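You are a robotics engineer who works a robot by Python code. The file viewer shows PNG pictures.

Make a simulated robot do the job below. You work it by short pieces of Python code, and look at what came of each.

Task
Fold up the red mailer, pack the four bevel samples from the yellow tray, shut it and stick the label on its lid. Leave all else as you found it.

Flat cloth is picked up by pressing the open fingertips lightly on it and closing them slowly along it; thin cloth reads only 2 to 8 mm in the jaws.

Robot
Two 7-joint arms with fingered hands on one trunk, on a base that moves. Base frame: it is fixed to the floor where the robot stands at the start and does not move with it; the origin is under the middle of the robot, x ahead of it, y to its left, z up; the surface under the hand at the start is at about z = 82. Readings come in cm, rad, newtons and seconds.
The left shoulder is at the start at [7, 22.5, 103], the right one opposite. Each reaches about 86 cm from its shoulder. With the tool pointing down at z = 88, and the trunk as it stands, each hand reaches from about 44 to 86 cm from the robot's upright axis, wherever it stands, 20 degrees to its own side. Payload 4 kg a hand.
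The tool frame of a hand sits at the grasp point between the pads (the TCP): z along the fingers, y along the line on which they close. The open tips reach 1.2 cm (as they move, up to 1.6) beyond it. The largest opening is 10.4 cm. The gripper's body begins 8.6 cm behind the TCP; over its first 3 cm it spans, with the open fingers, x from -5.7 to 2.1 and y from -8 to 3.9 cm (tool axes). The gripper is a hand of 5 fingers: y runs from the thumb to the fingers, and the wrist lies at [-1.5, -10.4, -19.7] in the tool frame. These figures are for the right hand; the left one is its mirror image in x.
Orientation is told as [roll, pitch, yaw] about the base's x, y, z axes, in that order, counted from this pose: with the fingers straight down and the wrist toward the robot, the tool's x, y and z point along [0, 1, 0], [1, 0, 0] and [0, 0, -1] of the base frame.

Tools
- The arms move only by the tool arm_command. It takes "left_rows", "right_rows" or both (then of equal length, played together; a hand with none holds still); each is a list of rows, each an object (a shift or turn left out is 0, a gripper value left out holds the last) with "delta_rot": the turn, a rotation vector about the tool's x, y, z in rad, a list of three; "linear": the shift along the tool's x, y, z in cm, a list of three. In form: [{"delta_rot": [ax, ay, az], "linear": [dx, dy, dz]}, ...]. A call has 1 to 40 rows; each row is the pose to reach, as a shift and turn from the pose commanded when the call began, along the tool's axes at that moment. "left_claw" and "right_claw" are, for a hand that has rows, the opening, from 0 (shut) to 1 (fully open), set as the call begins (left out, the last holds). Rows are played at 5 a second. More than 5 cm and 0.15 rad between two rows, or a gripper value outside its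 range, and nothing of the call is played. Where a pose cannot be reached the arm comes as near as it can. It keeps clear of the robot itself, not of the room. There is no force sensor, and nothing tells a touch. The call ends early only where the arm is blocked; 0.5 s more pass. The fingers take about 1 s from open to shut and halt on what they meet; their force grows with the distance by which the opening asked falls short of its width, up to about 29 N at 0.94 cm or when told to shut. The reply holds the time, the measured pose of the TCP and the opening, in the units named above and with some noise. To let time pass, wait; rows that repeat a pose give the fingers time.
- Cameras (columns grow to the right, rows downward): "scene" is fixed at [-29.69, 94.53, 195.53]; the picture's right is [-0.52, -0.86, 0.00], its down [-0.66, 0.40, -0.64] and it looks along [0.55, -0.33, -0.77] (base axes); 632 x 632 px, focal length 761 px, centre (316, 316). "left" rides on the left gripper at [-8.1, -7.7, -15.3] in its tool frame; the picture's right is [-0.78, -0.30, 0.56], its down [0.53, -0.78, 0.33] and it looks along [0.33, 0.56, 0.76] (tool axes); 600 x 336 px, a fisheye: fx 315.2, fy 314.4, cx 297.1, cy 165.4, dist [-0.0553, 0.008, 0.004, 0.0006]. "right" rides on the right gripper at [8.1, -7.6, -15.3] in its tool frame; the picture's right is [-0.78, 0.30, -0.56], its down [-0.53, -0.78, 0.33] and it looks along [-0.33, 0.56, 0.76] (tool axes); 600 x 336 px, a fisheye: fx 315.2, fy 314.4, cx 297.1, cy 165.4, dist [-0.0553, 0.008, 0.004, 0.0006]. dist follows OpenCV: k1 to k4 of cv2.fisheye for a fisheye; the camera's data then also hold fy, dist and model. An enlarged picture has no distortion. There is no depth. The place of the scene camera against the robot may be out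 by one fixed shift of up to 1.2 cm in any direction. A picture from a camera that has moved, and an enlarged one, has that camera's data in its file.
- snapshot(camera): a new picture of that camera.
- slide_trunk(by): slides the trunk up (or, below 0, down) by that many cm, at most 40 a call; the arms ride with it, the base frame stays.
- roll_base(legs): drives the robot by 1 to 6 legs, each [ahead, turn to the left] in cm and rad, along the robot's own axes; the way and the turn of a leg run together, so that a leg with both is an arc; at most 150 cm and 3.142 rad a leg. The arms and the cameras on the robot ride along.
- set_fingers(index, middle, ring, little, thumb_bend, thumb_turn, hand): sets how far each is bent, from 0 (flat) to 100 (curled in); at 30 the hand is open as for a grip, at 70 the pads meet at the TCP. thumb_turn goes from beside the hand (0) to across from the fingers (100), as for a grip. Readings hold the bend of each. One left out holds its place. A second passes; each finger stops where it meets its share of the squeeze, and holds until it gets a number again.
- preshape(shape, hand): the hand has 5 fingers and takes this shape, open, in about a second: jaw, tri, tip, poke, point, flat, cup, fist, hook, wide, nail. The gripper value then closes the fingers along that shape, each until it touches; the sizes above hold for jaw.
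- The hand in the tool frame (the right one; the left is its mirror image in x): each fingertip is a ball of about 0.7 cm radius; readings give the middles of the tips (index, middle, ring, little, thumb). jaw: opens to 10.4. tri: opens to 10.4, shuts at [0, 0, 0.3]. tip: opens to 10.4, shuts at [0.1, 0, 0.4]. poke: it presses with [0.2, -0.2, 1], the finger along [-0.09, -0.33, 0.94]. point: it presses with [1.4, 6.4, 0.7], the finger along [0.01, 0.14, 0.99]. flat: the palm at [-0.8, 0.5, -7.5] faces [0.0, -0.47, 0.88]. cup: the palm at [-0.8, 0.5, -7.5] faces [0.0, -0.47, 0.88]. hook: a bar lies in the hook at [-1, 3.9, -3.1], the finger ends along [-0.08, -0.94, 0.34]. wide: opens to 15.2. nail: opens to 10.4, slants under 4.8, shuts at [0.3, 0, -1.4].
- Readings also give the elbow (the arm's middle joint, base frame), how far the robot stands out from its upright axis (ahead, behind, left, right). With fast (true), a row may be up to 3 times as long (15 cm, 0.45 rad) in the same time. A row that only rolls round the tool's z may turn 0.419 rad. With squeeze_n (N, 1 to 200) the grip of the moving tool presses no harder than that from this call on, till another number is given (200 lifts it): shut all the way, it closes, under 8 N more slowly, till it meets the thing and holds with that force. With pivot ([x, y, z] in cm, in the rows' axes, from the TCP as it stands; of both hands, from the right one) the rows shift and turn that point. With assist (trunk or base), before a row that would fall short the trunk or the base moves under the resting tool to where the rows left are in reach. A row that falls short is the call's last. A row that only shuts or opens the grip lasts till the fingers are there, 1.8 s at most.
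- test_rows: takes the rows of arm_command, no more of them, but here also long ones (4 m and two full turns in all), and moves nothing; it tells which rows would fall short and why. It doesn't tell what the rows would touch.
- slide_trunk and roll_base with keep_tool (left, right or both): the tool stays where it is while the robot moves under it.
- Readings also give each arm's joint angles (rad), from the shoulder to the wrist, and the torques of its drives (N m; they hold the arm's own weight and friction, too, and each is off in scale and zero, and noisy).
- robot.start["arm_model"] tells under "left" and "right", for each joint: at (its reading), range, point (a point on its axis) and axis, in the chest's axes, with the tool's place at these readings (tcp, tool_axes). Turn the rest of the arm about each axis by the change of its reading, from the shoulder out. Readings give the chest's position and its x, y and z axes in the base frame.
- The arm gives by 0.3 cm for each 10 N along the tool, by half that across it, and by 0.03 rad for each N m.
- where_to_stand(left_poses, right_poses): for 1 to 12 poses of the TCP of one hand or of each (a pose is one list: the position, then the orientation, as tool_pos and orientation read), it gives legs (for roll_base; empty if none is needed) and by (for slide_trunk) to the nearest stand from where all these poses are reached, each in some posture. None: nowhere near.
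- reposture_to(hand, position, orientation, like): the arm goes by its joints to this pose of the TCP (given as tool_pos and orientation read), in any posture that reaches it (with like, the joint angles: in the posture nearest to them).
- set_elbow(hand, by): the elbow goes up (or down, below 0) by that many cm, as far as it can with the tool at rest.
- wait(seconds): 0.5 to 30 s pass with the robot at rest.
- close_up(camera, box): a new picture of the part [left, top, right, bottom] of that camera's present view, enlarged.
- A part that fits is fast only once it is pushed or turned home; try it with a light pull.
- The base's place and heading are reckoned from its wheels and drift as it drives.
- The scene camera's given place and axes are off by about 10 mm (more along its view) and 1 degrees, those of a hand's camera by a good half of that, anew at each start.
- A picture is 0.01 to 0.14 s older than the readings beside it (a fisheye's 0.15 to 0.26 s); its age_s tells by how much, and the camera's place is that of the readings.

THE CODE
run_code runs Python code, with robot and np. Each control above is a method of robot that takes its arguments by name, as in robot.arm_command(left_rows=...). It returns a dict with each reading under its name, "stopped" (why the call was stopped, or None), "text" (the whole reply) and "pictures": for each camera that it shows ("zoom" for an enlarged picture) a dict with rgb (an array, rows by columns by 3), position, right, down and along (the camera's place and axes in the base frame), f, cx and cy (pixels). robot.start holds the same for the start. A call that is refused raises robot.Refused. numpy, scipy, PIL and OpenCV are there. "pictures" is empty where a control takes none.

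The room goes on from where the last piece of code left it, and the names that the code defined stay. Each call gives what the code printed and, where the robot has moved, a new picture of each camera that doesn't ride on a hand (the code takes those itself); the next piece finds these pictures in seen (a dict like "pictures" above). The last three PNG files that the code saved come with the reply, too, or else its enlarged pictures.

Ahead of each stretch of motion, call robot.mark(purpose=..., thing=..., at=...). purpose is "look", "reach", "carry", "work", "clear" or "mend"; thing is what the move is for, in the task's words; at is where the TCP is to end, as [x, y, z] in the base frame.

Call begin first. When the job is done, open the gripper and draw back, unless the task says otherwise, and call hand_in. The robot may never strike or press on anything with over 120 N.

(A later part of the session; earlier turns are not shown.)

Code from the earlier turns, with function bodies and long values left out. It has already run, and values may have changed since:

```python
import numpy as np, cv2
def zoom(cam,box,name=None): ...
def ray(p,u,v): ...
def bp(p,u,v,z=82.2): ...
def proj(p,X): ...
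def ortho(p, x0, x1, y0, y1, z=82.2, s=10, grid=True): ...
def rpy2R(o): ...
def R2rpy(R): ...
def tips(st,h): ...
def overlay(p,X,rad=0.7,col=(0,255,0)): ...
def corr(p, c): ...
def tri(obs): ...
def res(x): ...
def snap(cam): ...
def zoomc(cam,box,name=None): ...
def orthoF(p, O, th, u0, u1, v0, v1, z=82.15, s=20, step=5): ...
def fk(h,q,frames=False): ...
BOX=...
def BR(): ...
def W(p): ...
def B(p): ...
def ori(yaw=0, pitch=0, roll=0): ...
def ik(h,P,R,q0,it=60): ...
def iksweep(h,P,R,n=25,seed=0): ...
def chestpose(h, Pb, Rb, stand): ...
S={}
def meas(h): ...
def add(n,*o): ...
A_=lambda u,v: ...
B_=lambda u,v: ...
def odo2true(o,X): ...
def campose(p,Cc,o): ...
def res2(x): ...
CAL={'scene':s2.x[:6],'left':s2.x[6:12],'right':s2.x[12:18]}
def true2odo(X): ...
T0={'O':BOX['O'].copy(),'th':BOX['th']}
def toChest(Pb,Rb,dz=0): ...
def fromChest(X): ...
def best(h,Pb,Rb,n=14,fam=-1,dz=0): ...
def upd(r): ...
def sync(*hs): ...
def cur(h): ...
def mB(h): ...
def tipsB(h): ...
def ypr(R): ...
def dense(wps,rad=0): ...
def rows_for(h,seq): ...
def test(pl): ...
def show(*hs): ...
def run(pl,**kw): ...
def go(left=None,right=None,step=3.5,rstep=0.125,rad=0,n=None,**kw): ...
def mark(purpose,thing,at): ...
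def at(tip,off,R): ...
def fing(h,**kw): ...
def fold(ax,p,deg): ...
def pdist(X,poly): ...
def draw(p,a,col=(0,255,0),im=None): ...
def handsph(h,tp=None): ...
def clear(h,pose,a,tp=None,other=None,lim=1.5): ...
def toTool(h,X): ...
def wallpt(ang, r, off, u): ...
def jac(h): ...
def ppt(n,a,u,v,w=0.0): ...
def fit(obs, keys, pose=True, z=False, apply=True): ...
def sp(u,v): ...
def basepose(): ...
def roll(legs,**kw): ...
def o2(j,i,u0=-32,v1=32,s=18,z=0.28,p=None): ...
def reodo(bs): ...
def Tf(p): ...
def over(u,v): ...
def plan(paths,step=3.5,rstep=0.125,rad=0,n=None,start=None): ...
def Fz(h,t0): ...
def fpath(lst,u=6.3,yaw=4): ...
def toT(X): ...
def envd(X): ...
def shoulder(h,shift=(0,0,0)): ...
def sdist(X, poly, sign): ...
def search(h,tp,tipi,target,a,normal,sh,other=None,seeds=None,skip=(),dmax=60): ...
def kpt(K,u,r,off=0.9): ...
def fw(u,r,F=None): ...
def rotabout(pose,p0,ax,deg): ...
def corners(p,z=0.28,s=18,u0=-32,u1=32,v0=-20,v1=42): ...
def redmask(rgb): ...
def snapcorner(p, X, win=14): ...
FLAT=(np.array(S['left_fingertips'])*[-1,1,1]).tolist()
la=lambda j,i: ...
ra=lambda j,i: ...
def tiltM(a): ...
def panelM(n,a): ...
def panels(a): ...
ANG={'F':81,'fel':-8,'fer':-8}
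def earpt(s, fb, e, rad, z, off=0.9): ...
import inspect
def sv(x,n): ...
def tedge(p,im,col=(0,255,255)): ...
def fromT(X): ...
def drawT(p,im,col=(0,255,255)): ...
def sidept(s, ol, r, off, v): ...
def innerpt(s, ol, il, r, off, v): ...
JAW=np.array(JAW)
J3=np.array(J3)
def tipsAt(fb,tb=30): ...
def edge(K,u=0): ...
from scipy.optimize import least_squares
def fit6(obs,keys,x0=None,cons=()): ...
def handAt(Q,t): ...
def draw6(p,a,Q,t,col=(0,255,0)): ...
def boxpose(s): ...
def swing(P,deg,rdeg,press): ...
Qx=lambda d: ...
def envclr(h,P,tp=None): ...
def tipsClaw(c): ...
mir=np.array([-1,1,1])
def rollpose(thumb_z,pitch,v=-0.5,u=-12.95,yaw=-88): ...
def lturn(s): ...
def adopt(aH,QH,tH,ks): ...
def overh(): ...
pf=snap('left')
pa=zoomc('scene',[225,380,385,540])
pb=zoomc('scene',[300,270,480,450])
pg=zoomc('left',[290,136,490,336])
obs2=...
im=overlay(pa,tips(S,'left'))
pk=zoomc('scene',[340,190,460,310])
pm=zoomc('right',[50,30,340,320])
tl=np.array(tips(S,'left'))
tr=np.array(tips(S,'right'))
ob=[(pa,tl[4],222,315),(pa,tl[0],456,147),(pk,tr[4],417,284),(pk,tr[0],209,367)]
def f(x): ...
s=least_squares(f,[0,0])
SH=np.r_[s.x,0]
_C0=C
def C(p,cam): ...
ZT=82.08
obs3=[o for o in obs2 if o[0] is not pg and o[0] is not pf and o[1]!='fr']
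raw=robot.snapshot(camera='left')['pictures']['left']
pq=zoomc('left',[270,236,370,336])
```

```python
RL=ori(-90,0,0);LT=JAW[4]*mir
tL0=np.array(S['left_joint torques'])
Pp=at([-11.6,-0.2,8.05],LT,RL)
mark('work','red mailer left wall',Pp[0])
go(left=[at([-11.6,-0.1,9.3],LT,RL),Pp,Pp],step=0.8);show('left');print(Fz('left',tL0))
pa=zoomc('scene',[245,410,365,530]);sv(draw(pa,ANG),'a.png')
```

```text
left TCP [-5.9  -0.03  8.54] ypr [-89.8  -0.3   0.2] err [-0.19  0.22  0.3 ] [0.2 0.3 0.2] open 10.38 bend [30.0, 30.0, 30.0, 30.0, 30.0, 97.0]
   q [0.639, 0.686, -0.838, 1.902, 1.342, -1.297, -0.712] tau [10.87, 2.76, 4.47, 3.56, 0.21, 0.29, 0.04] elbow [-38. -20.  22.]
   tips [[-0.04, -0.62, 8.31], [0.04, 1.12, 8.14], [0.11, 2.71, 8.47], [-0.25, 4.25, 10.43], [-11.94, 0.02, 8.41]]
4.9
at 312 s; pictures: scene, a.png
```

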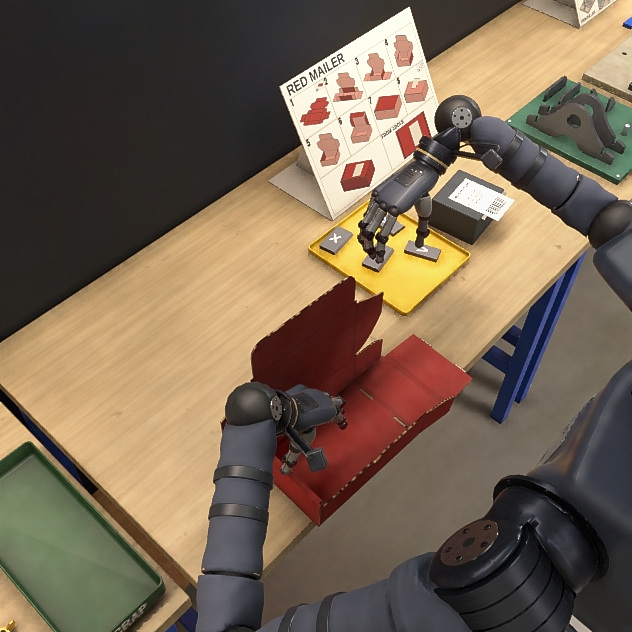

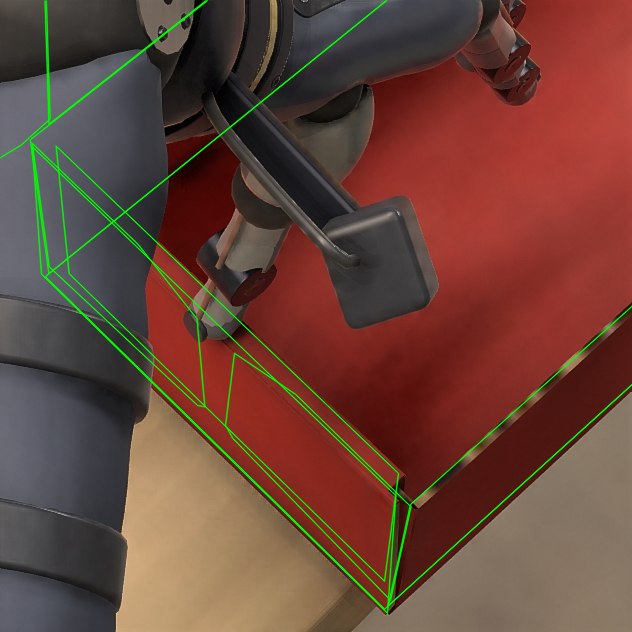

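```python
Lh=(np.array([-4.0,-0.6,1.15]),RL)
RI3=J3[0];RT3=J3[4]
BE=[(0,5.7,1.9,84,6,10),(22,5.6,1.9,64,8,6),(45,5.6,2.0,42,8,4),(70,5.5,2.1,18,8,10),(95,5.5,2.2,-2,7,16),(120,5.5,2.2,-8,5,20),(146,5.4,2.2,-11,5,22)]
wBE=[at(earpt(1,1,e,r_,z),RI3,ori(y,p,rl)) for e,r_,z,y,p,rl in BE]
for b_,P in zip(BE,wBE):
    a=dict(ANG);a['ker']=b_[0];print(b_[0],clear('right',P,a,tp=J3,other=(Lh,JAW),lim=0.9))
FE=[(-8,5.7,1.6,24),(30,5.6,1.7,45),(70,5.5,1.9,68),(110,5.4,1.9,78),(146,5.4,1.8,84)]
wFE=[at(earpt(1,-1,e,r_,z),RT3,ori(y,24,0)) for e,r_,z,y in FE]
for b_,P in zip(FE,wFE):
    a=dict(ANG);a['ker']=76;a['fer']=b_[0];print(b_[0],clear('right',P,a,tp=J3,other=(Lh,JAW),lim=0.9))
Rpre=at(earpt(1,1,0,5.9,2.0,off=1.9),RI3,ori(84,6,10))
pl=plan({'right':[(Rpre[0]+[1.5,0.8,6],Rpre[1]),Rpre]},rad=2,step=3);print([clear('right',p,ANG,tp=J3,lim=0.9) for p in pl['right']])
print(test(plan({'right':[Rpre]+wBE},step=4.5,rstep=0.14))[:300])
```

```text
0 [('ker', 'indexT', -0.1), ('table', 'thumbT', 0.7)]
22 [('ker', 'indexT', -0.1), ('ir', 'thumbT', 0.4), ('table', 'thumbT', 0.5)]
45 [('ker', 'index', -0.2), ('or', 'thumbT', 0.7), ('ir', 'thumbT', 0.6), ('table', 'thumbT', 0.6)]
70 [('ker', 'indexT', -0.0), ('or', 'thumbT', 0.6), ('table', 'thumbT', 0.7)]
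95 [('base', 'thumbT', 0.8), ('ker', 'indexT', 0.0), ('or', 'thumbT', 0.7), ('table', 'thumbT', 0.8)]
120 [('base', 'middleT', 0.8), ('ker', 'indexT', 0.1), ('or', 'ringT', 0.6), ('table', 'ringT', 0.7)]
146 [('base', 'ringT', 0.5), ('ker', 'indexT', -0.0), ('or', 'ringT', 0.9), ('table', 'ringT', 0.6)]
-8 [('fer', 'thumbT', -0.1)]
30 [('fer', 'thumbT', -0.1)]
70 [('fer', 'thumbT', -0.0), ('ker', 'littleT', -0.3)]
110 [('fer', 'thumbT', 0.1), ('other index', 'indexT', 3.0)]
146 [('fer', 'thumbT', 0.1), ('other index', 'ringT', 0.5)]
[[], [], [], [], [], [], [], [], [], [('table', 'thumbT', 0.8)]]
every row is in reach
right fingertips at the last pose, as now bent (base frame): [[31.2, 50.4, 84.5], [31.3, 48.8, 83.9], [31.4, 47.1, 83.7], [31.5, 45.2, 84.3], [22.4, 49.6, 83.7]]
at 312 s; pictures: scene
```

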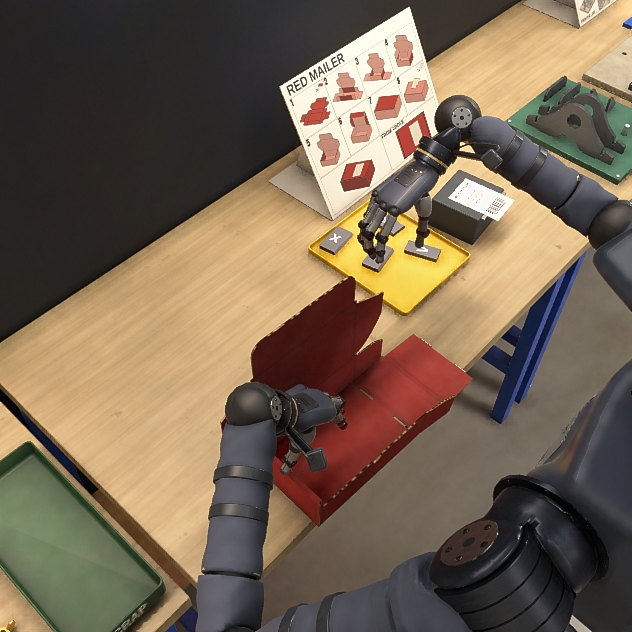

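```python
BE=[(e,r_,z+0.6,y,p,rl) for e,r_,z,y,p,rl in BE]
wBE=[at(earpt(1,1,e,r_,z),RI3,ori(y,p,rl)) for e,r_,z,y,p,rl in BE]
Rpre=at(earpt(1,1,0,5.9,2.7,off=1.9),RI3,ori(84,6,10))
Pp2=at([-11.4,-0.2,7.55],LT,RL)
lrows=[at([-11.45,-0.2,7.8],LT,RL),Pp2,Pp2,Pp2,at([-11.3,-0.3,9.2],LT,RL),at([-9.9,-0.5,9.3],LT,RL),at([-9.6,-0.6,7],LT,RL),at([-9.6,-0.6,4.5],LT,RL),at([-9.6,-0.6,2.3],LT,RL),at([-9.6,-0.6,1.1],LT,RL),at([-9.6,-0.6,0.5],LT,RL),at([-9.6,-0.6,0.15],LT,RL)]
pl=plan({'right':[(Rpre[0]+[1.5,0.8,6],Rpre[1]),Rpre]},rad=2,n=len(lrows));pl['left']=lrows
mark('reach','red mailer right back ear',Rpre[0])
run(pl,right_claw=0.36);show('left','right');print(Fz('left',tL0))
pa=zoomc('scene',[250,270,490,510]);sv(draw(pa,ANG),'a.png')
pe=snap('right');sv(draw(pe,ANG),'c.png')
```

```text
left TCP [-3.75 -0.45  1.22] ypr [-89.8   1.4   0.7] err [-0.04  0.2   0.88] [ 0.7 -1.4  0.2] open 9.77 bend [30.0, 31.0, 30.0, 30.0, 33.0, 97.0]
   q [0.539, 0.618, -0.901, 1.77, 1.262, -1.15, -0.831] tau [5.87, 3.54, 1.44, 1.02, -0.84, -0.29, -0.05] elbow [-37. -21.  20.]
   tips [[2.12, -1.03, 1.17], [2.09, 0.58, 1.11], [2.26, 2.3, 1.37], [1.84, 3.82, 3.33], [-9.78, -0.4, 0.9]]
right TCP [19.95  9.57  2.85] ypr [83.8  6.2  9.9] err [-0.34 -0.33  0.07] [ 0.1  0.2 -0.2] open 3.65 bend [56.0, 56.0, 55.0, 55.0, 56.0, 100.0]
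   q [0.702, 0.581, -0.735, 1.258, 1.587, -1.351, -1.098] tau [15.92, 4.64, 5.96, 4.65, 0.79, 0.2, 0.04] elbow [ 43. -17.  23.]
   tips [[17.28, 9.24, 2.84], [17.44, 10.98, 2.6], [17.56, 12.61, 2.77], [17.7, 14.28, 3.55], [22.43, 9.18, 2.25]]
16.3
at 315 s; pictures: scene, a.png, c.png
```

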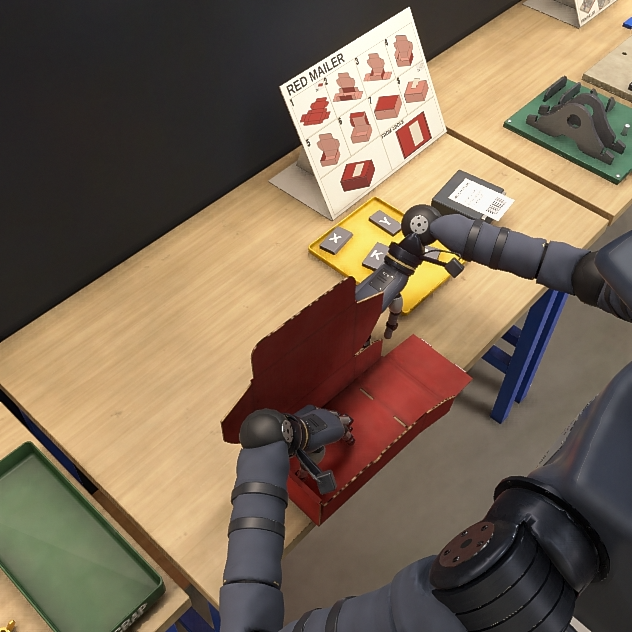

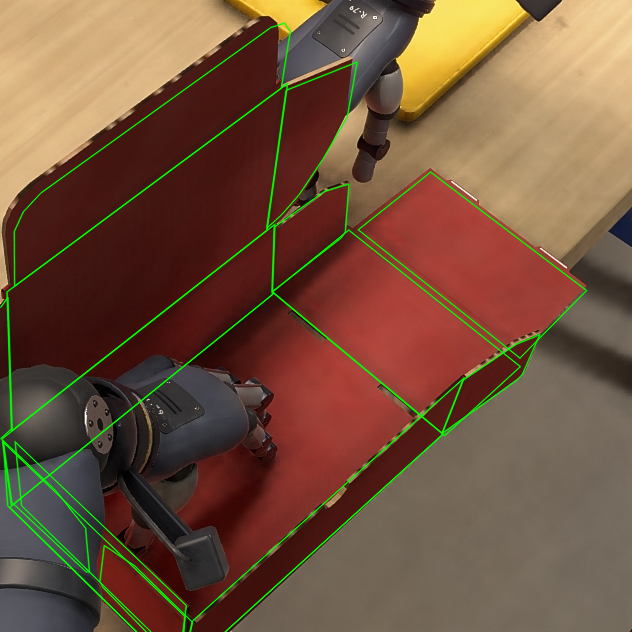

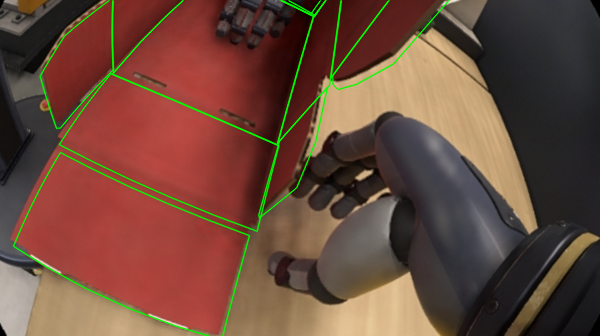

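```python
mark('work','red mailer right back ear',wBE[-1][0])
go(right=wBE[:4],step=1.2,rstep=0.11);show('right','left')
ANG['ker']=70
pa=zoomc('scene',[250,270,490,510]);sv(draw(pa,ANG),'a.png')
pe=snap('left');sv(draw(pe,ANG),'c.png')
```

```text
right TCP [15.78  0.53  2.68] ypr [18.3  8.1  9.8] err [-0.11 -0.04 -0.01] [ 0.1 -0.1  0.3] open 3.75 bend [56.0, 56.0, 55.0, 55.0, 56.0, 100.0]
   q [-0.005, 0.576, -0.499, 2.143, 0.316, -1.028, 0.506] tau [7.52, 2.71, 3.05, 5.16, 0.02, 0.78, -0.06] elbow [ 44. -34.  15.]
   tips [[14.38, 2.82, 2.75], [16.03, 3.39, 2.52], [17.57, 3.95, 2.69], [19.16, 4.48, 3.48], [16.43, -1.88, 2.0]]
left TCP [-3.85 -0.51  1.15] ypr [-90.1   1.5   0.7] err [-0.14  0.14  0.81] [ 0.7 -1.5 -0.1] open 9.52 bend [30.0, 30.0, 30.0, 30.0, 37.0, 97.0]
   q [0.541, 0.62, -0.899, 1.772, 1.267, -1.154, -0.836] tau [6.37, 2.43, 1.43, 0.86, -0.89, 0.11, 0.05] elbow [-37. -21.  20.]
   tips [[2.02, -1.14, 1.1], [2.06, 0.58, 0.99], [2.18, 2.19, 1.3], [1.76, 3.72, 3.26], [-9.59, -0.56, 0.79]]
at 320 s; pictures: scene, a.png, c.png
```

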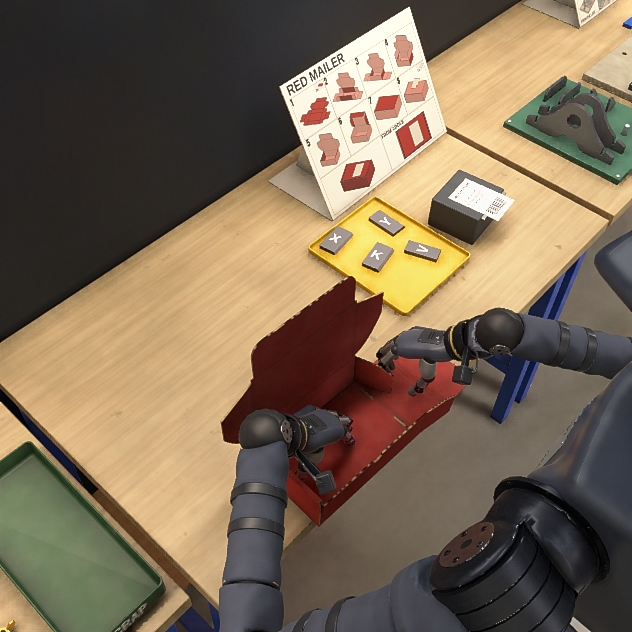

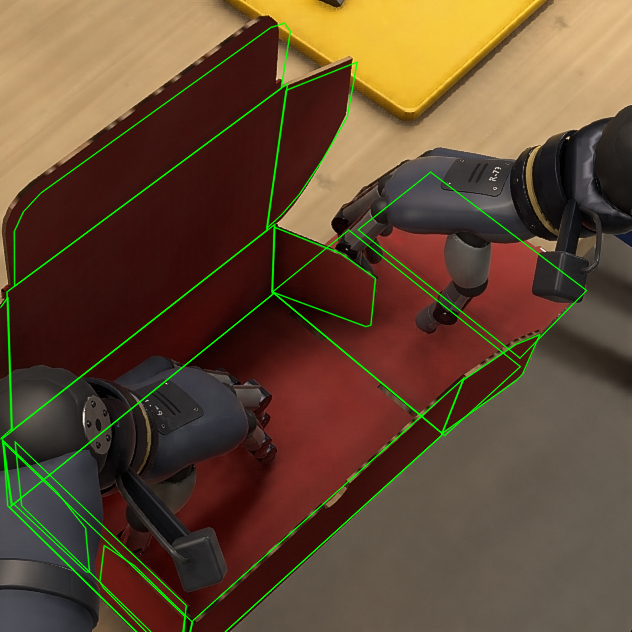

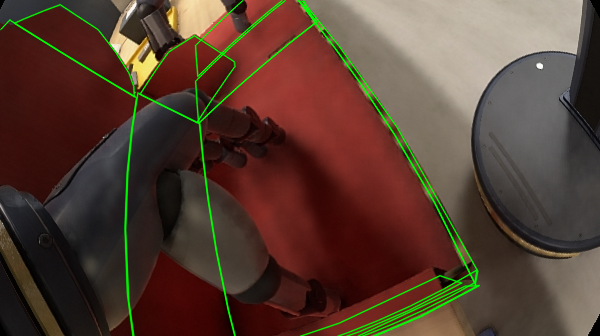

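```python
wBE[-1]=at(earpt(1,1,149,5.4,2.8),RI3,ori(-11,5,22))
pl=plan({'right':wBE[4:]},step=1.3,rstep=0.11);print(test(pl)[:40])
run(pl);show('right')
ANG['ker']=146
pa=zoomc('scene',[250,270,490,510]);sv(draw(pa,ANG),'a.png')
FE=[(-6,5.7,2.0,24),(30,5.6,2.1,42),(70,5.5,2.3,58),(110,5.4,2.6,72),(148,5.4,2.8,76)]
wFE=[at(earpt(1,-1,e,r_,z),RT3,ori(y,24,0)) for e,r_,z,y in FE]
for b_,P in zip(FE,wFE):
    a=dict(ANG);a['ker']=76;a['fer']=b_[0];print(b_[0],clear('right',P,a,tp=J3,other=(mB('left'),None),lim=0.9))
Fpre=at(earpt(1,-1,-6,5.8,2.2,off=1.8),RT3,ori(24,24,0))
wR=[at(earpt(1,1,110,5.6,4.0),RI3,ori(-5,8,16)),at(earpt(1,1,72,6.2,6.5,off=1.5),RI3,ori(5,12,9)),(Fpre[0]+[-0.5,2.5,7.5],ori(16,20,3)),(Fpre[0]+[0,0,6.5],Fpre[1]),Fpre]
pl=plan({'right':wR},rad=1.5,step=2.5);a=dict(ANG);a['ker']=76
print([clear('right',p,a,tp=J3,lim=0.7) for p in pl['right']]);print(test(pl)[:40])
```

```text
every row is in reach
right fingertips a
right TCP [7.76 1.29 2.93] ypr [-10.8   5.6  21.9] err [-0.02 -0.2   0.14] [ 0.5 -0.2 -0. ] open 3.49 bend [56.0, 56.0, 55.0, 55.0, 56.0, 100.0]
   q [-0.035, 0.209, -0.606, 2.087, -0.215, -1.206, 1.031] tau [5.69, -1.47, 1.06, 7.12, -0.25, 1.01, 0.06] elbow [ 32. -35.  10.]
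   tips [[7.56, 3.93, 2.97], [9.28, 3.69, 2.42], [10.89, 3.45, 2.25], [12.68, 3.16, 2.67], [7.06, -1.13, 2.39]]
-6 [('fer', 'thumbT', -0.1)]
30 [('fer', 'thumbT', -0.1)]
70 [('fer', 'thumbT', -0.0), ('ker', 'littleT', -0.8)]
110 [('fer', 'thumbT', 0.1), ('other index', 'indexT', 2.9)]
148 [('fer', 'thumbT', 0.2), ('other index', 'middleT', 0.3)]
[[('ker', 'ring', -1.0)], [('ker', 'ringT', -0.9)], [('ker', 'middleT', -0.9)], [('ker', 'indexT', -0.8)], [('ker', 'indexT', 0.5)], [], [], [], [], [('fer', 'thumbT', 0.5)], [('fer', 'thumbT', 0.6)], [], []]
right hand would fall short: row 8, 9 (r
at 325 s; pictures: scene, a.png
```

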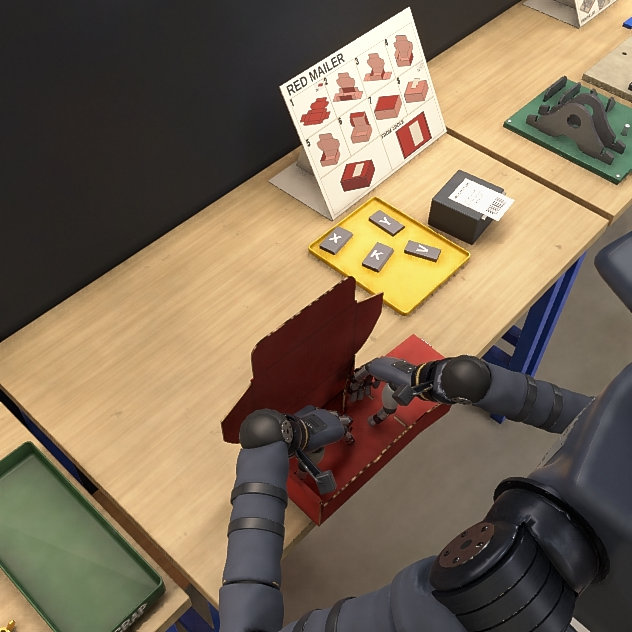

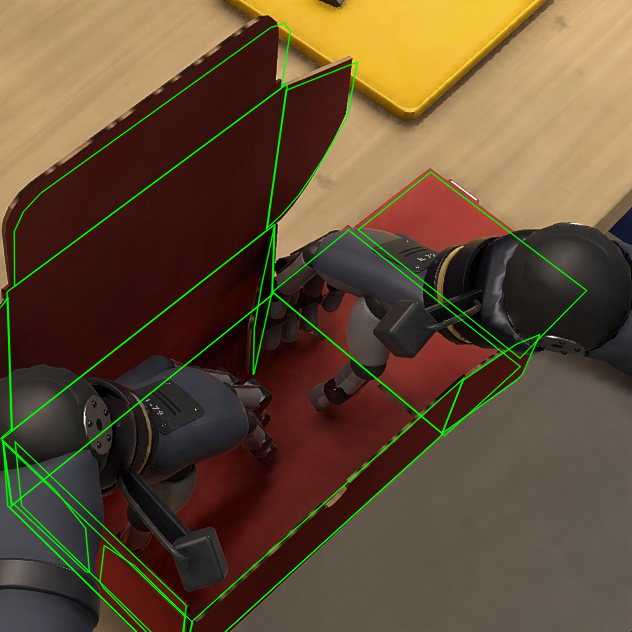

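```python
print(test(pl)[:500])
a=dict(ANG);a['ker']=76
for (y0,p0,r0) in[(40,8,12),(35,10,20),(50,10,5)]:
    FE=[(-6,5.7,2.0,y0,p0,r0),(30,5.6,2.1,y0+12,p0+4,r0*0.7),(70,5.5,2.3,66,18,3),(110,5.4,2.6,72,24,0),(148,5.4,2.8,70,28,0)]
    wFE=[at(earpt(1,-1,e,r_,z),RT3,ori(y,p,rl)) for e,r_,z,y,p,rl in FE]
    Fpre=at(earpt(1,-1,-6,5.8,2.2,off=1.7),RT3,ori(y0,p0,r0))
    wR=[at(earpt(1,1,110,5.6,4.0),RI3,ori(-2,6,18)),at(earpt(1,1,72,6.2,6.5,off=1.5),RI3,ori(15,5,16)),(Fpre[0]+[-0.3,2.5,7.0],ori(y0-5,p0-5,r0+3)),(Fpre[0]+[0,0,6.5],ori(y0,p0-4,r0+2)),Fpre]
    pl=plan({'right':wR+wFE},rad=1.5,step=3.5,rstep=0.14)
    print(y0,p0,r0,len(pl['right']),test(pl)[:90].replace('\n',' '))
    for b_,P in zip(FE,wFE):
        a['fer']=b_[0];print('   ',b_[0],clear('right',P,a,tp=J3,other=(mB('left'),None),lim=0.6))
    a['fer']=-6;print('    pre',clear('right',Fpre,a,tp=J3,lim=0.8))
```

```text
right hand would fall short: row 8, 9 (row 8: joint 4 at its end (1 is at the shoulder); short by 0.5 cm and 0.017 rad; another posture of the arm reaches the last pose; with assist the robot looks for a place from which the rows are in reach)
right fingertips at the last pose, as now bent (base frame): [[21.5, 41.0, 86.4], [22.6, 39.8, 86.4], [23.5, 38.5, 86.8], [24.2, 37.1, 88.0], [18.1, 37.7, 84.4]]
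40 8 12 16 every row is in reach right fingertips at the last pose, as now bent (base frame): [[21.5,
    -6 [('fer', 'thumbT', -0.1)]
    30 [('fer', 'thumbT', -0.1), ('ker', 'ring', 0.1)]
    70 [('fer', 'thumbT', -0.0), ('ker', 'little', -0.3)]
    110 [('fer', 'thumbT', 0.1), ('other index', 'indexT', 2.9)]
    148 [('fer', 'thumbT', 0.2), ('other index', 'middleT', 0.7)]
    pre [('fer', 'thumbT', 0.7)]
35 10 20 17 every row is in reach right fingertips at the last pose, as now bent (base frame): [[21.6,
    -6 [('fer', 'thumbT', -0.1)]
    30 [('fer', 'thumbT', -0.1)]
    70 [('fer', 'thumbT', -0.0), ('ker', 'little', -0.3)]
    110 [('fer', 'thumbT', 0.1), ('other index', 'indexT', 2.9)]
    148 [('fer', 'thumbT', 0.2), ('other index', 'middleT', 0.7)]
    pre [('fer', 'thumbT', 0.7)]
50 10 5 17 every row is in reach right fingertips at the last pose, as now bent (base frame): [[21.6,
    -6 [('fer', 'thumbT', -0.1)]
    30 [('fer', 'thumbT', -0.1), ('ker', 'ring', 0.4)]
    70 [('fer', 'thumbT', -0.0), ('ker', 'little', -0.3)]
    110 [('fer', 'thumbT', 0.1), ('other index', 'indexT', 2.9)]
    148 [('fer', 'thumbT', 0.2), ('other index', 'middleT', 0.7)]
    pre [('F', 'indexT', 0.6), ('fer', 'indexT', 0.0)]
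at 328 s; pictures: scene
```

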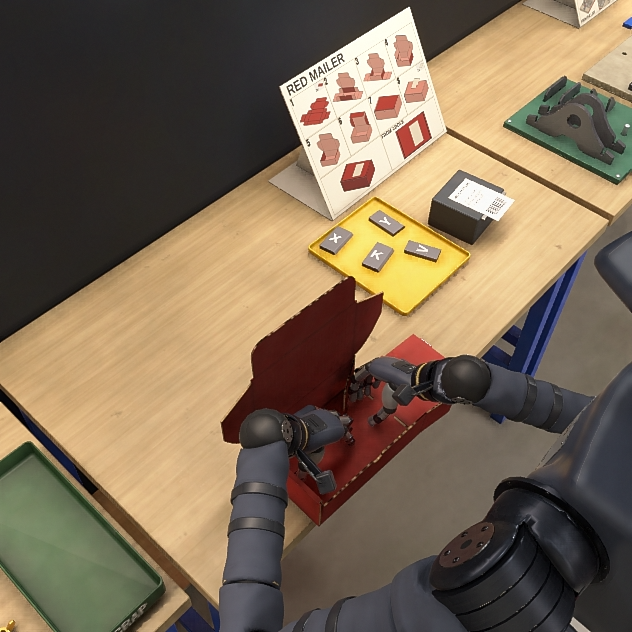

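```python
y0,p0,r0=35,10,20
FE=[(-6,5.7,2.1,y0,p0,r0),(30,5.6,2.2,y0+12,p0+4,r0*0.7),(70,5.5,2.3,66,18,3),(110,5.4,2.6,72,24,0),(148,5.4,2.8,70,28,0)]
wFE=[at(earpt(1,-1,e,r_,z),RT3,ori(y,p,rl)) for e,r_,z,y,p,rl in FE]
Fpre=at(earpt(1,-1,-6,5.8,2.3,off=1.8),RT3,ori(y0,p0,r0))
wR=[at(earpt(1,1,110,5.6,4.0),RI3,ori(-2,6,18)),at(earpt(1,1,72,6.2,6.5,off=1.5),RI3,ori(15,5,16)),(Fpre[0]+[-0.3,2.5,7.3],ori(y0-5,p0-5,r0+3)),(Fpre[0]+[0.2,-0.5,7.0],ori(y0,p0-4,r0+2)),Fpre]
pl=plan({'right':wR},rad=1.2,step=2.3);a['fer']=-6
print([clear('right',p,a,tp=J3,lim=0.6) for p in pl['right']][4:]);print(test(pl)[:40])
mark('reach','red mailer right front ear',Fpre[0])
run(pl);show('right')
ANG['ker']=77
pa=zoomc('scene',[270,290,490,510]);sv(draw(pa,ANG),'a.png')
pe=snap('right');sv(draw(pe,ANG),'c.png')
```

```text
[[('ker', 'indexT', -0.0)], [], [], [], [], [], [], [], [], []]
every row is in reach
right fingertips a
right TCP [16.13 -8.03  3.22] ypr [35.  10.  19.9] err [-0.08 -0.14  0.16] [ 0. -0. -0.] open 3.7 bend [56.0, 56.0, 55.0, 55.0, 56.0, 100.0]
   q [-0.164, 0.88, -0.487, 2.225, 0.792, -0.691, 0.264] tau [4.24, 6.4, 3.83, 4.78, 0.17, 0.88, -0.01] elbow [ 51. -37.  21.]
   tips [[14.29, -6.2, 3.42], [15.53, -5.22, 2.94], [16.86, -4.25, 2.83], [18.35, -3.26, 3.31], [17.3, -10.21, 2.49]]
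at 334 s; pictures: scene, a.png, c.png
```

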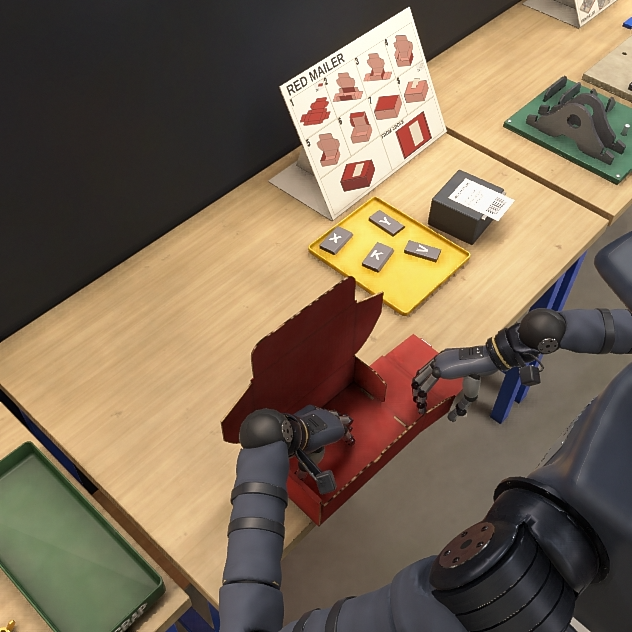

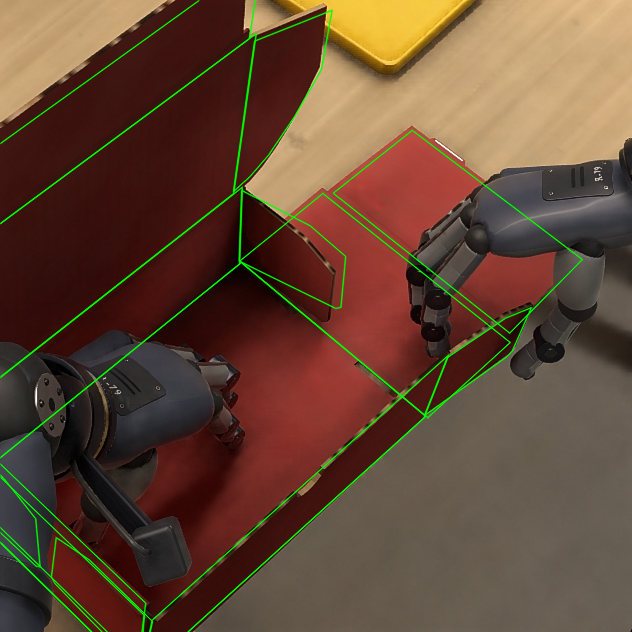

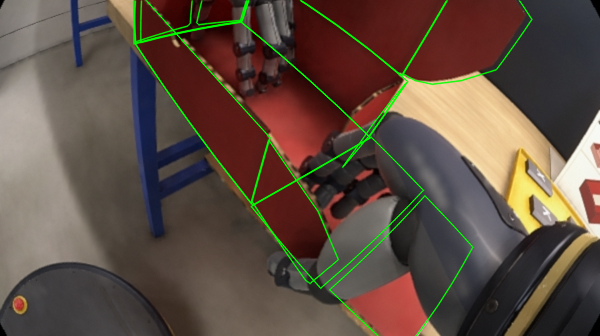

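```python
ANG['ker']=84
FE=[(-6,5.7,2.2,42,11,17),(15,5.7,2.2,70,14,10),(38,5.6,2.3,96,17,3),(70,5.5,2.4,104,20,0),(110,5.4,2.6,94,24,0),(149,5.4,2.8,72,28,0)]
wFE=[at(earpt(1,-1,e,r_,z),RT3,ori(y,p,rl)) for e,r_,z,y,p,rl in FE]
a=dict(ANG)
for i in range(len(FE)-1):
    for s_ in(0,0.5):
        b_=np.array(FE[i])*(1-s_)+np.array(FE[i+1])*s_;P=at(earpt(1,-1,*b_[:3]),RT3,ori(*b_[3:]));a['fer']=b_[0]
        print(round(b_[0]),clear('right',P,a,tp=J3,other=(mB('left'),None),lim=0.7))
a['fer']=149;print(clear('right',wFE[-1],a,tp=J3,other=(mB('left'),None),lim=0.7))
pl=plan({'right':wFE},step=1.3,rstep=0.12);print(len(pl['right']),test(pl)[:40])
```

```text
-6 [('fer', 'thumb', -0.2)]
4 [('fer', 'thumbT', -0.1)]
15 [('fer', 'thumbT', -0.1)]
26 [('fer', 'thumbT', -0.1), ('ker', 'littleT', 0.6)]
38 [('fer', 'thumbT', -0.1)]
54 [('fer', 'thumbT', -0.1)]
70 [('fer', 'thumbT', -0.0)]
90 [('fer', 'thumbT', 0.0)]
110 [('fer', 'thumbT', 0.1), ('other index', 'middleT', 2.7)]
130 [('fer', 'thumbT', 0.1), ('other index', 'middleT', 1.3)]
[('fer', 'thumbT', 0.2), ('other index', 'middleT', 0.6)]
20 every row is in reach
right fingertips a
at 336 s; pictures: scene
```

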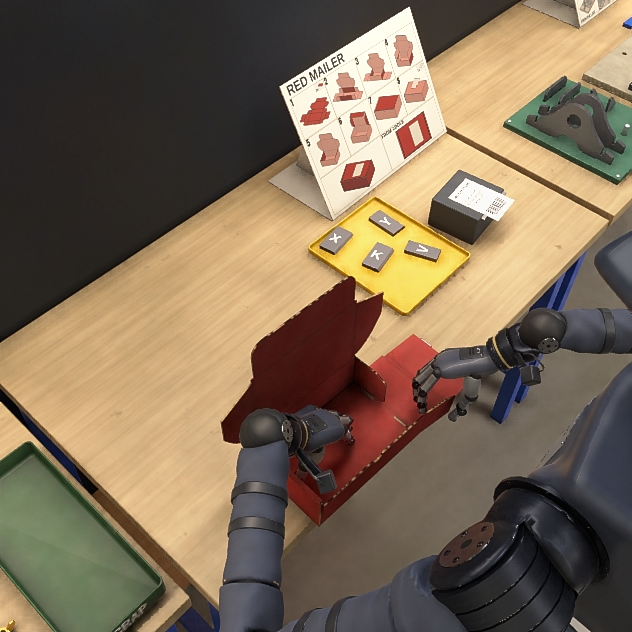

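```python
mark('work','red mailer right front ear',wFE[-1][0])
go(right=wFE[:4],step=1.3,rstep=0.12);show('right','left')
ANG['fer']=70
pa=zoomc('scene',[270,290,490,510]);sv(draw(pa,ANG),'a.png')
```

```text
right TCP [12.22 -3.29  3.68] ypr [104.2  19.9  -0.1] err [-0.1   0.05  0.06] [ 0.1 -0.   0.2] open 3.74 bend [56.0, 56.0, 55.0, 55.0, 55.0, 100.0]
   q [0.475, 0.705, -0.81, 1.703, 1.765, -1.19, -1.328] tau [11.83, 4.17, 6.12, 4.3, 0.88, 0.53, 0.0] elbow [ 47. -22.  21.]
   tips [[9.91, -4.39, 4.15], [9.44, -2.81, 4.26], [9.1, -1.27, 4.71], [8.93, 0.25, 5.75], [14.45, -2.75, 2.49]]
left TCP [-3.79 -0.41  1.18] ypr [-89.9   1.5   0.9] err [-0.08  0.24  0.84] [ 0.9 -1.5  0.1] open 9.4 bend [30.0, 30.0, 30.0, 30.0, 38.0, 97.0]
   q [0.541, 0.62, -0.897, 1.773, 1.267, -1.152, -0.834] tau [5.52, 3.18, 1.1, 0.43, -0.86, -0.3, 0.01] elbow [-37. -21.  20.]
   tips [[2.07, -1.02, 1.14], [2.12, 0.69, 0.9], [2.23, 2.31, 1.34], [1.8, 3.83, 3.31], [-9.26, -0.46, 0.93]]
at 340 s; pictures: scene, a.png
```

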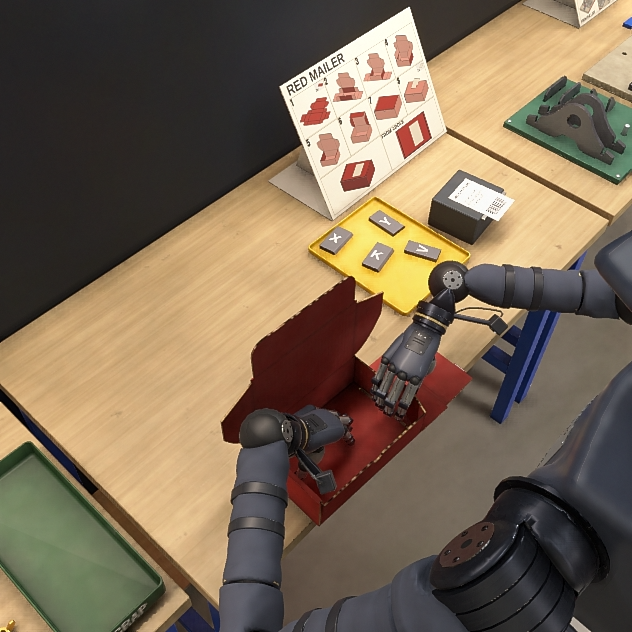

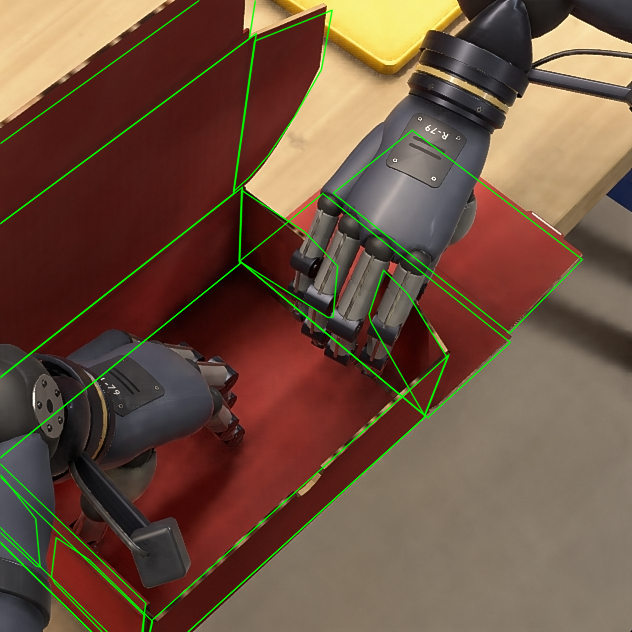

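```python
wFE[-1]=at(earpt(1,-1,149,5.4,2.8),RT3,ori(68,29,0))
go(right=wFE[4:],step=1.3,rstep=0.12);show('right')
ANG['fer']=147
pa=zoomc('scene',[270,290,490,510]);sv(draw(pa,ANG),'a.png')
RM=np.array(FLAT[1]);RIf=np.array(FLAT[0])
Rq=ori(8,31,0)
Ppad=at([25.3,-10.5,-1.7],RM,Rq);print(Ppad[0])
wR=[at(earpt(1,-1,115,5.5,3.8),RT3,ori(72,22,2)),at(earpt(1,-1,80,5.7,7.0),RT3,ori(70,13,5)),(np.array([16.5,-4.5,11.2]),ori(62,5,10)),(np.array([24,-11,8.0]),ori(42,5,10)),(np.array([26,-16,-1]),ori(22,17,5)),Ppad]
pl=plan({'right':wR},rad=2,step=3.2);a=dict(ANG);a['fer']=84
print([clear('right',p,a,tp=J3,lim=0.6) for p in pl['right']]);print(len(pl['right']),test(pl)[:200])
```

```text
right TCP [ 5.62 -3.42  4.33] ypr [68.1 28.9 -0.1] err [-0.11 -0.09 -0.03] [ 0.1 -0.1  0.1] open 3.74 bend [56.0, 56.0, 55.0, 55.0, 55.0, 100.0]
   q [0.161, 0.689, -0.764, 2.004, 1.197, -0.552, -0.663] tau [6.77, 3.8, 4.1, 6.15, 0.48, 0.74, 0.08] elbow [ 46. -30.  17.]
   tips [[3.2, -2.99, 5.19], [3.77, -1.43, 5.3], [4.47, -0.01, 5.74], [5.39, 1.25, 6.74], [7.61, -4.15, 2.84]]
[ 25.444 -18.641  -8.831]
[[('fer', 'thumb', -0.9)], [('fer', 'thumb', -1.0)], [('fer', 'thumbT', -0.7)], [], [], [], [], [], [], [], [], [], [], [], [], [], []]
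17 every row is in reach
right fingertips at the last pose, as now bent (base frame): [[13.8, 29.2, 74.3], [14.5, 27.7, 74.3], [15.0, 26.2, 74.7], [15.1, 24.6, 75.9], [9.9, 27.0, 71.7]]
at 345 s; pictures: scene, a.png
```

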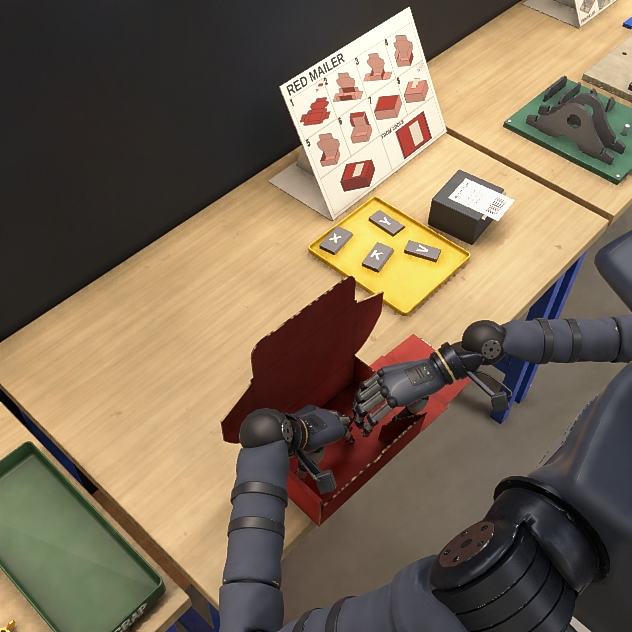

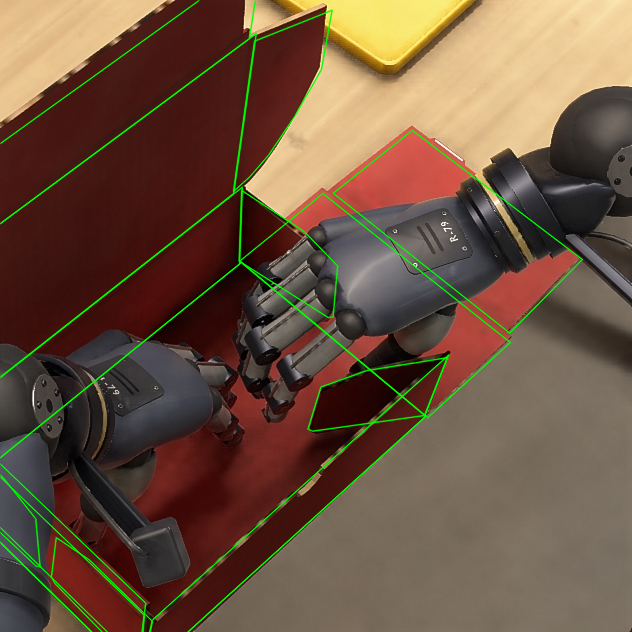

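```python
ANG['fer']=84
La=(np.array([10.0,-0.8,1.8]),RL)
plL=plan({'left':[(np.array([-3.5,-0.8,10.6]),RL),(np.array([10.2,-0.8,10.6]),RL),La]},rad=2.5,n=13)
rowsR=pl['right']+[pl['right'][-1]]*1
rowsL=[cur('left')]*(len(rowsR)-13)+plL['left']
print([clear('left',p,ANG,tp=JAW,other=(q,J3),lim=0.6) for p,q in zip(rowsL,rowsR)][5:])
mark('reach','red mailer right side wall',Ppad[0])
run({'left':rowsL,'right':rowsR})
upd(robot.preshape(shape='flat',hand='right'));show('left','right')
pa=zoomc('scene',[270,290,510,530]);sv(draw(pa,ANG),'a.png')
pe=snap('left');sv(draw(pe,ANG),'c.png')
```

```text
[[('base', 'thumbT', -0.0), ('table', 'middleT', 0.2)], [], [], [], [], [], [], [], [], [], [], [], []]
left TCP [ 9.83 -0.55  1.89] ypr [-89.7  -0.1   0.2] err [-0.17  0.25  0.09] [0.2 0.1 0.3] open 9.97 bend [30.0, 30.0, 30.0, 30.0, 11.0, 97.0]
   q [0.661, 0.291, -1.063, 1.644, 1.047, -1.171, -0.572] tau [12.72, -2.4, 5.16, 5.46, 0.43, 0.6, 0.03] elbow [-26. -16.  18.]
   tips [[15.69, -1.13, 1.69], [15.75, 0.52, 1.53], [15.84, 2.2, 1.85], [15.46, 3.74, 3.81], [3.89, -0.54, 1.84]]
right TCP [ 25.44 -18.65  -8.63] ypr [ 8.2 30.9  0.2] err [-0.01 -0.01  0.2 ] [-0.1  0.2  0.2] open 9.6 bend [5.0, 2.0, 5.0, 10.0, 74.0, 17.0]
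   q [-0.956, 0.091, 0.028, 1.913, -0.401, 0.255, 0.435] tau [-6.18, 0.82, 0.23, 5.46, 0.17, 1.09, 0.03] elbow [ 30. -62.  22.]
   tips [[23.38, -12.07, -2.29], [25.36, -10.53, -1.86], [27.62, -11.25, -2.41], [30.05, -13.43, -2.45], [20.71, -17.09, -1.91]]
at 351 s; pictures: scene, a.png, c.png
```

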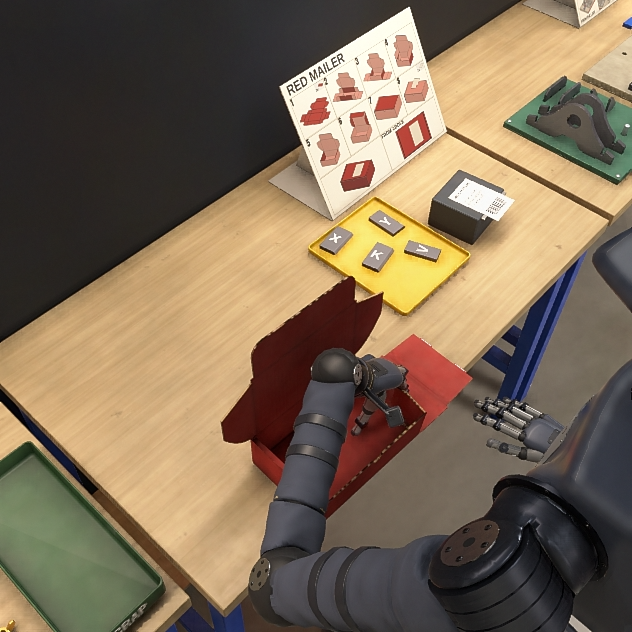

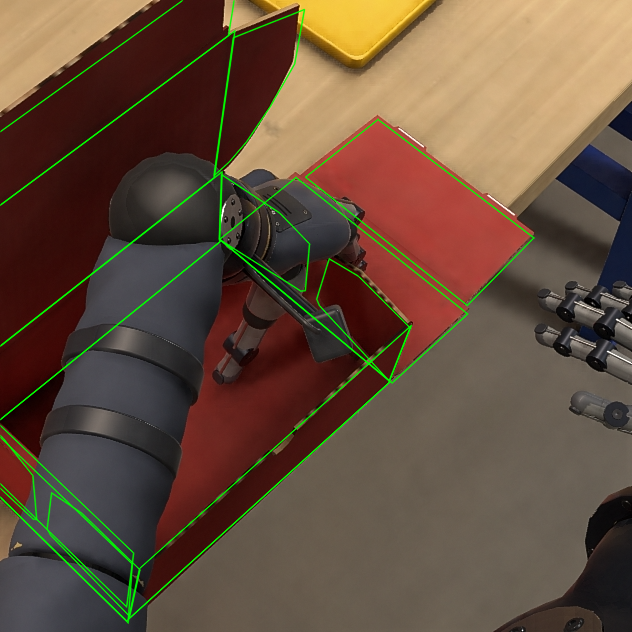

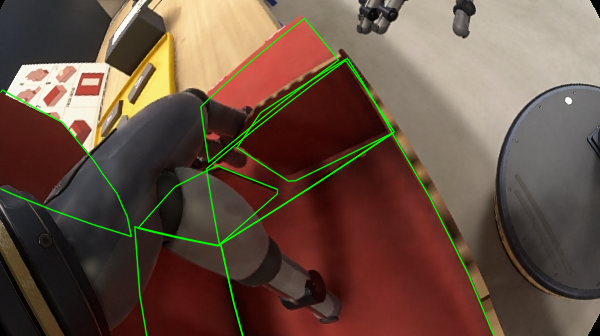

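```python
print(fromT([27.5,-13.38+0.017*27.5,0]))
Pin=at([25.5,-5.7,-1.55],RM,Rq)
mark('reach','red mailer right side wall',Pin[0])
tL0=np.array(S['left_joint torques'])
go(left=[(np.array([9.8,-0.8,0.25]),RL)],right=[Pin],n=5);show('left','right');print(Fz('left',tL0))
pa=zoomc('scene',[380,320,520,460]);sv(draw(pa,ANG),'a.png')
ANG['or']=0
def inpt(s,ol,il,r,off,v):
    a=dict(ANG);k='l' if s<0 else 'r';a['o'+k]=ol;a['i'+k]=il;return ppt('i'+k,a,s*(20.0+r),v,-off)
wR=[at([25.5,-5.7,0.9],RM,ori(10,31,-2))]+[at(inpt(1,0,il,r,0.87,v),RIf,ori(yw,p,rl)) for il,r,v,yw,p,rl in[(30,5.0,-6.1,17,30,-10),(55,5.7,-5.8,24,27,-10),(80,5.9,-5.5,29,26,-10),(100,5.8,-5.4,32,26,-11),(117,5.8,-5.4,34,26,-13)]]
for P,il in zip(wR,(18,30,55,80,100,117)):
    a=dict(ANG);a['ir']=il;print(il,clear('right',P,a,tp=FLAT,other=(mB('left'),JAW),lim=0.6),[c for c in clear('left',mB('left'),a,tp=JAW,lim=1) if c[0]=='ir'])
pl=plan({'right':wR},step=1.0);print(test(pl)[:40])
```

```text
[25.13  -4.284  0.   ]
left TCP [ 9.76 -0.6   1.21] ypr [-89.8   1.7   0.6] err [-0.04  0.2   0.96] [ 0.6 -1.7  0.2] open 9.97 bend [30.0, 31.0, 30.0, 30.0, 8.0, 97.0]
   q [0.641, 0.3, -1.058, 1.632, 1.059, -1.127, -0.613] tau [7.11, 0.56, 1.1, 0.93, -0.66, -0.63, -0.05] elbow [-27. -17.  18.]
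   tips [[15.63, -1.19, 1.19], [15.57, 0.61, 1.06], [15.77, 2.14, 1.38], [15.34, 3.67, 3.34], [3.66, -0.52, 1.04]]
right TCP [ 25.57 -13.83  -8.53] ypr [ 8.1 31.   0.1] err [-0.08  0.01  0.15] [-0.   0.1  0.1] open 9.6 bend [1.0, 1.0, 0.0, 2.0, 70.0, 0.0]
   q [-0.833, 0.152, -0.009, 1.908, -0.384, 0.129, 0.468] tau [-4.32, 1.25, 0.84, 5.36, 0.15, 1.02, 0.01] elbow [ 32. -59.  20.]
   tips [[23.41, -7.16, -1.38], [25.39, -5.69, -1.41], [27.73, -6.28, -1.35], [30.32, -8.46, -1.89], [21.29, -11.92, -1.51]]
15.0
18 [('ir', 'indexT', -0.6)] []
30 [('ir', 'indexT', -0.3)] []
55 [('ir', 'indexT', -0.1)] []
80 [('ir', 'indexT', 0.0)] []
100 [('ir', 'indexT', 0.0)] []
117 [('ir', 'indexT', 0.0), ('other index', 'middleT', 3.5)] []
every row is in reach
right fingertips a
at 354 s; pictures: scene, a.png
```

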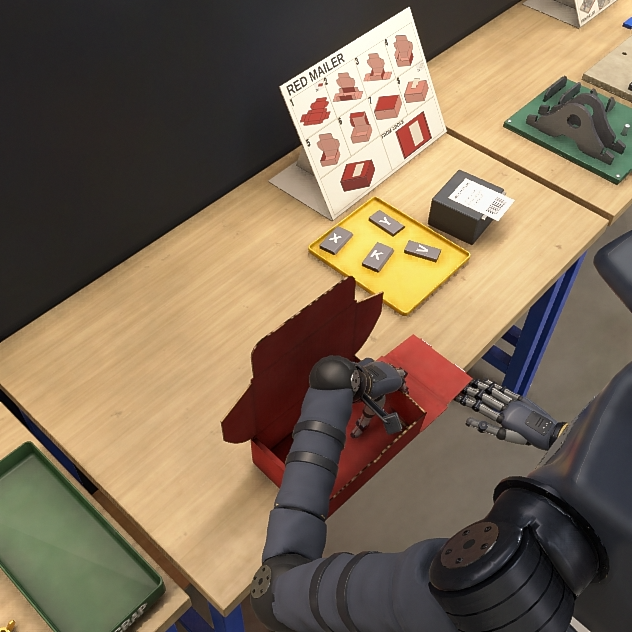

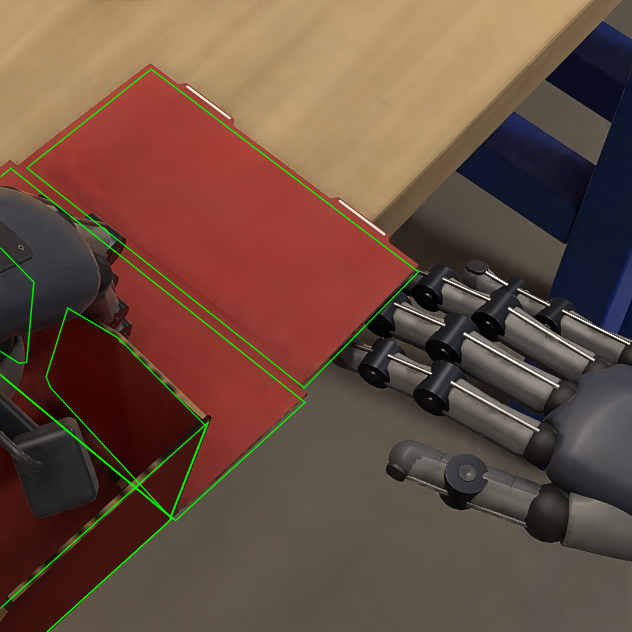

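```python
wR=[at([26.7,-5.3,-1.3],RM,Rq),at([26.8,-5.3,0.9],RM,ori(9,32,-4))]+[at(inpt(1,0,il,r,0.87,v),RIf,ori(yw,p,rl)) for il,r,v,yw,p,rl in[(32,5.6,-6.3,16,31,-10),(55,5.8,-5.9,24,27,-10),(80,5.9,-5.5,29,26,-10),(100,5.8,-5.4,32,26,-11),(119,5.8,-5.4,34,26,-13)]]
mark('work','red mailer right side wall',wR[-1][0])
go(right=wR[:4],step=0.9);show('left','right');print(Fz('left',tL0))
ANG['ir']=55
pa=zoomc('scene',[340,300,520,480]);sv(draw(pa,ANG),'a.png')
```

```text
left TCP [ 9.76 -0.57  1.28] ypr [-89.8   1.8   0.7] err [-0.04  0.23  1.03] [ 0.7 -1.8  0.2] open 10.19 bend [30.0, 30.0, 30.0, 30.0, 33.0, 99.0]
   q [0.641, 0.302, -1.056, 1.635, 1.058, -1.127, -0.611] tau [6.47, -0.2, 0.12, 1.13, -0.5, -0.65, -0.02] elbow [-27. -17.  18.]
   tips [[15.63, -1.16, 1.26], [15.65, 0.51, 0.96], [15.77, 2.17, 1.46], [15.33, 3.7, 3.42], [3.82, -0.71, 0.92]]
right TCP [ 29.25 -12.11  -2.14] ypr [ 23.8  26.6 -10.3] err [ 0.04 -0.28 -0.04] [-0.2 -0.4 -0.3] open 0.0 bend [0.0, 0.0, 0.0, 2.0, 70.0, 0.0]
   q [-0.878, 0.621, -0.042, 2.143, -0.325, -0.087, 0.527] tau [-2.35, 4.05, 2.6, 6.99, -0.08, 1.52, 0.07] elbow [ 46. -55.  24.]
   tips [[24.25, -6.18, 3.9], [25.68, -4.3, 4.52], [27.94, -4.29, 4.95], [31.17, -5.77, 5.05], [23.4, -11.44, 3.78]]
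15.7
at 357 s; pictures: scene, a.png
```

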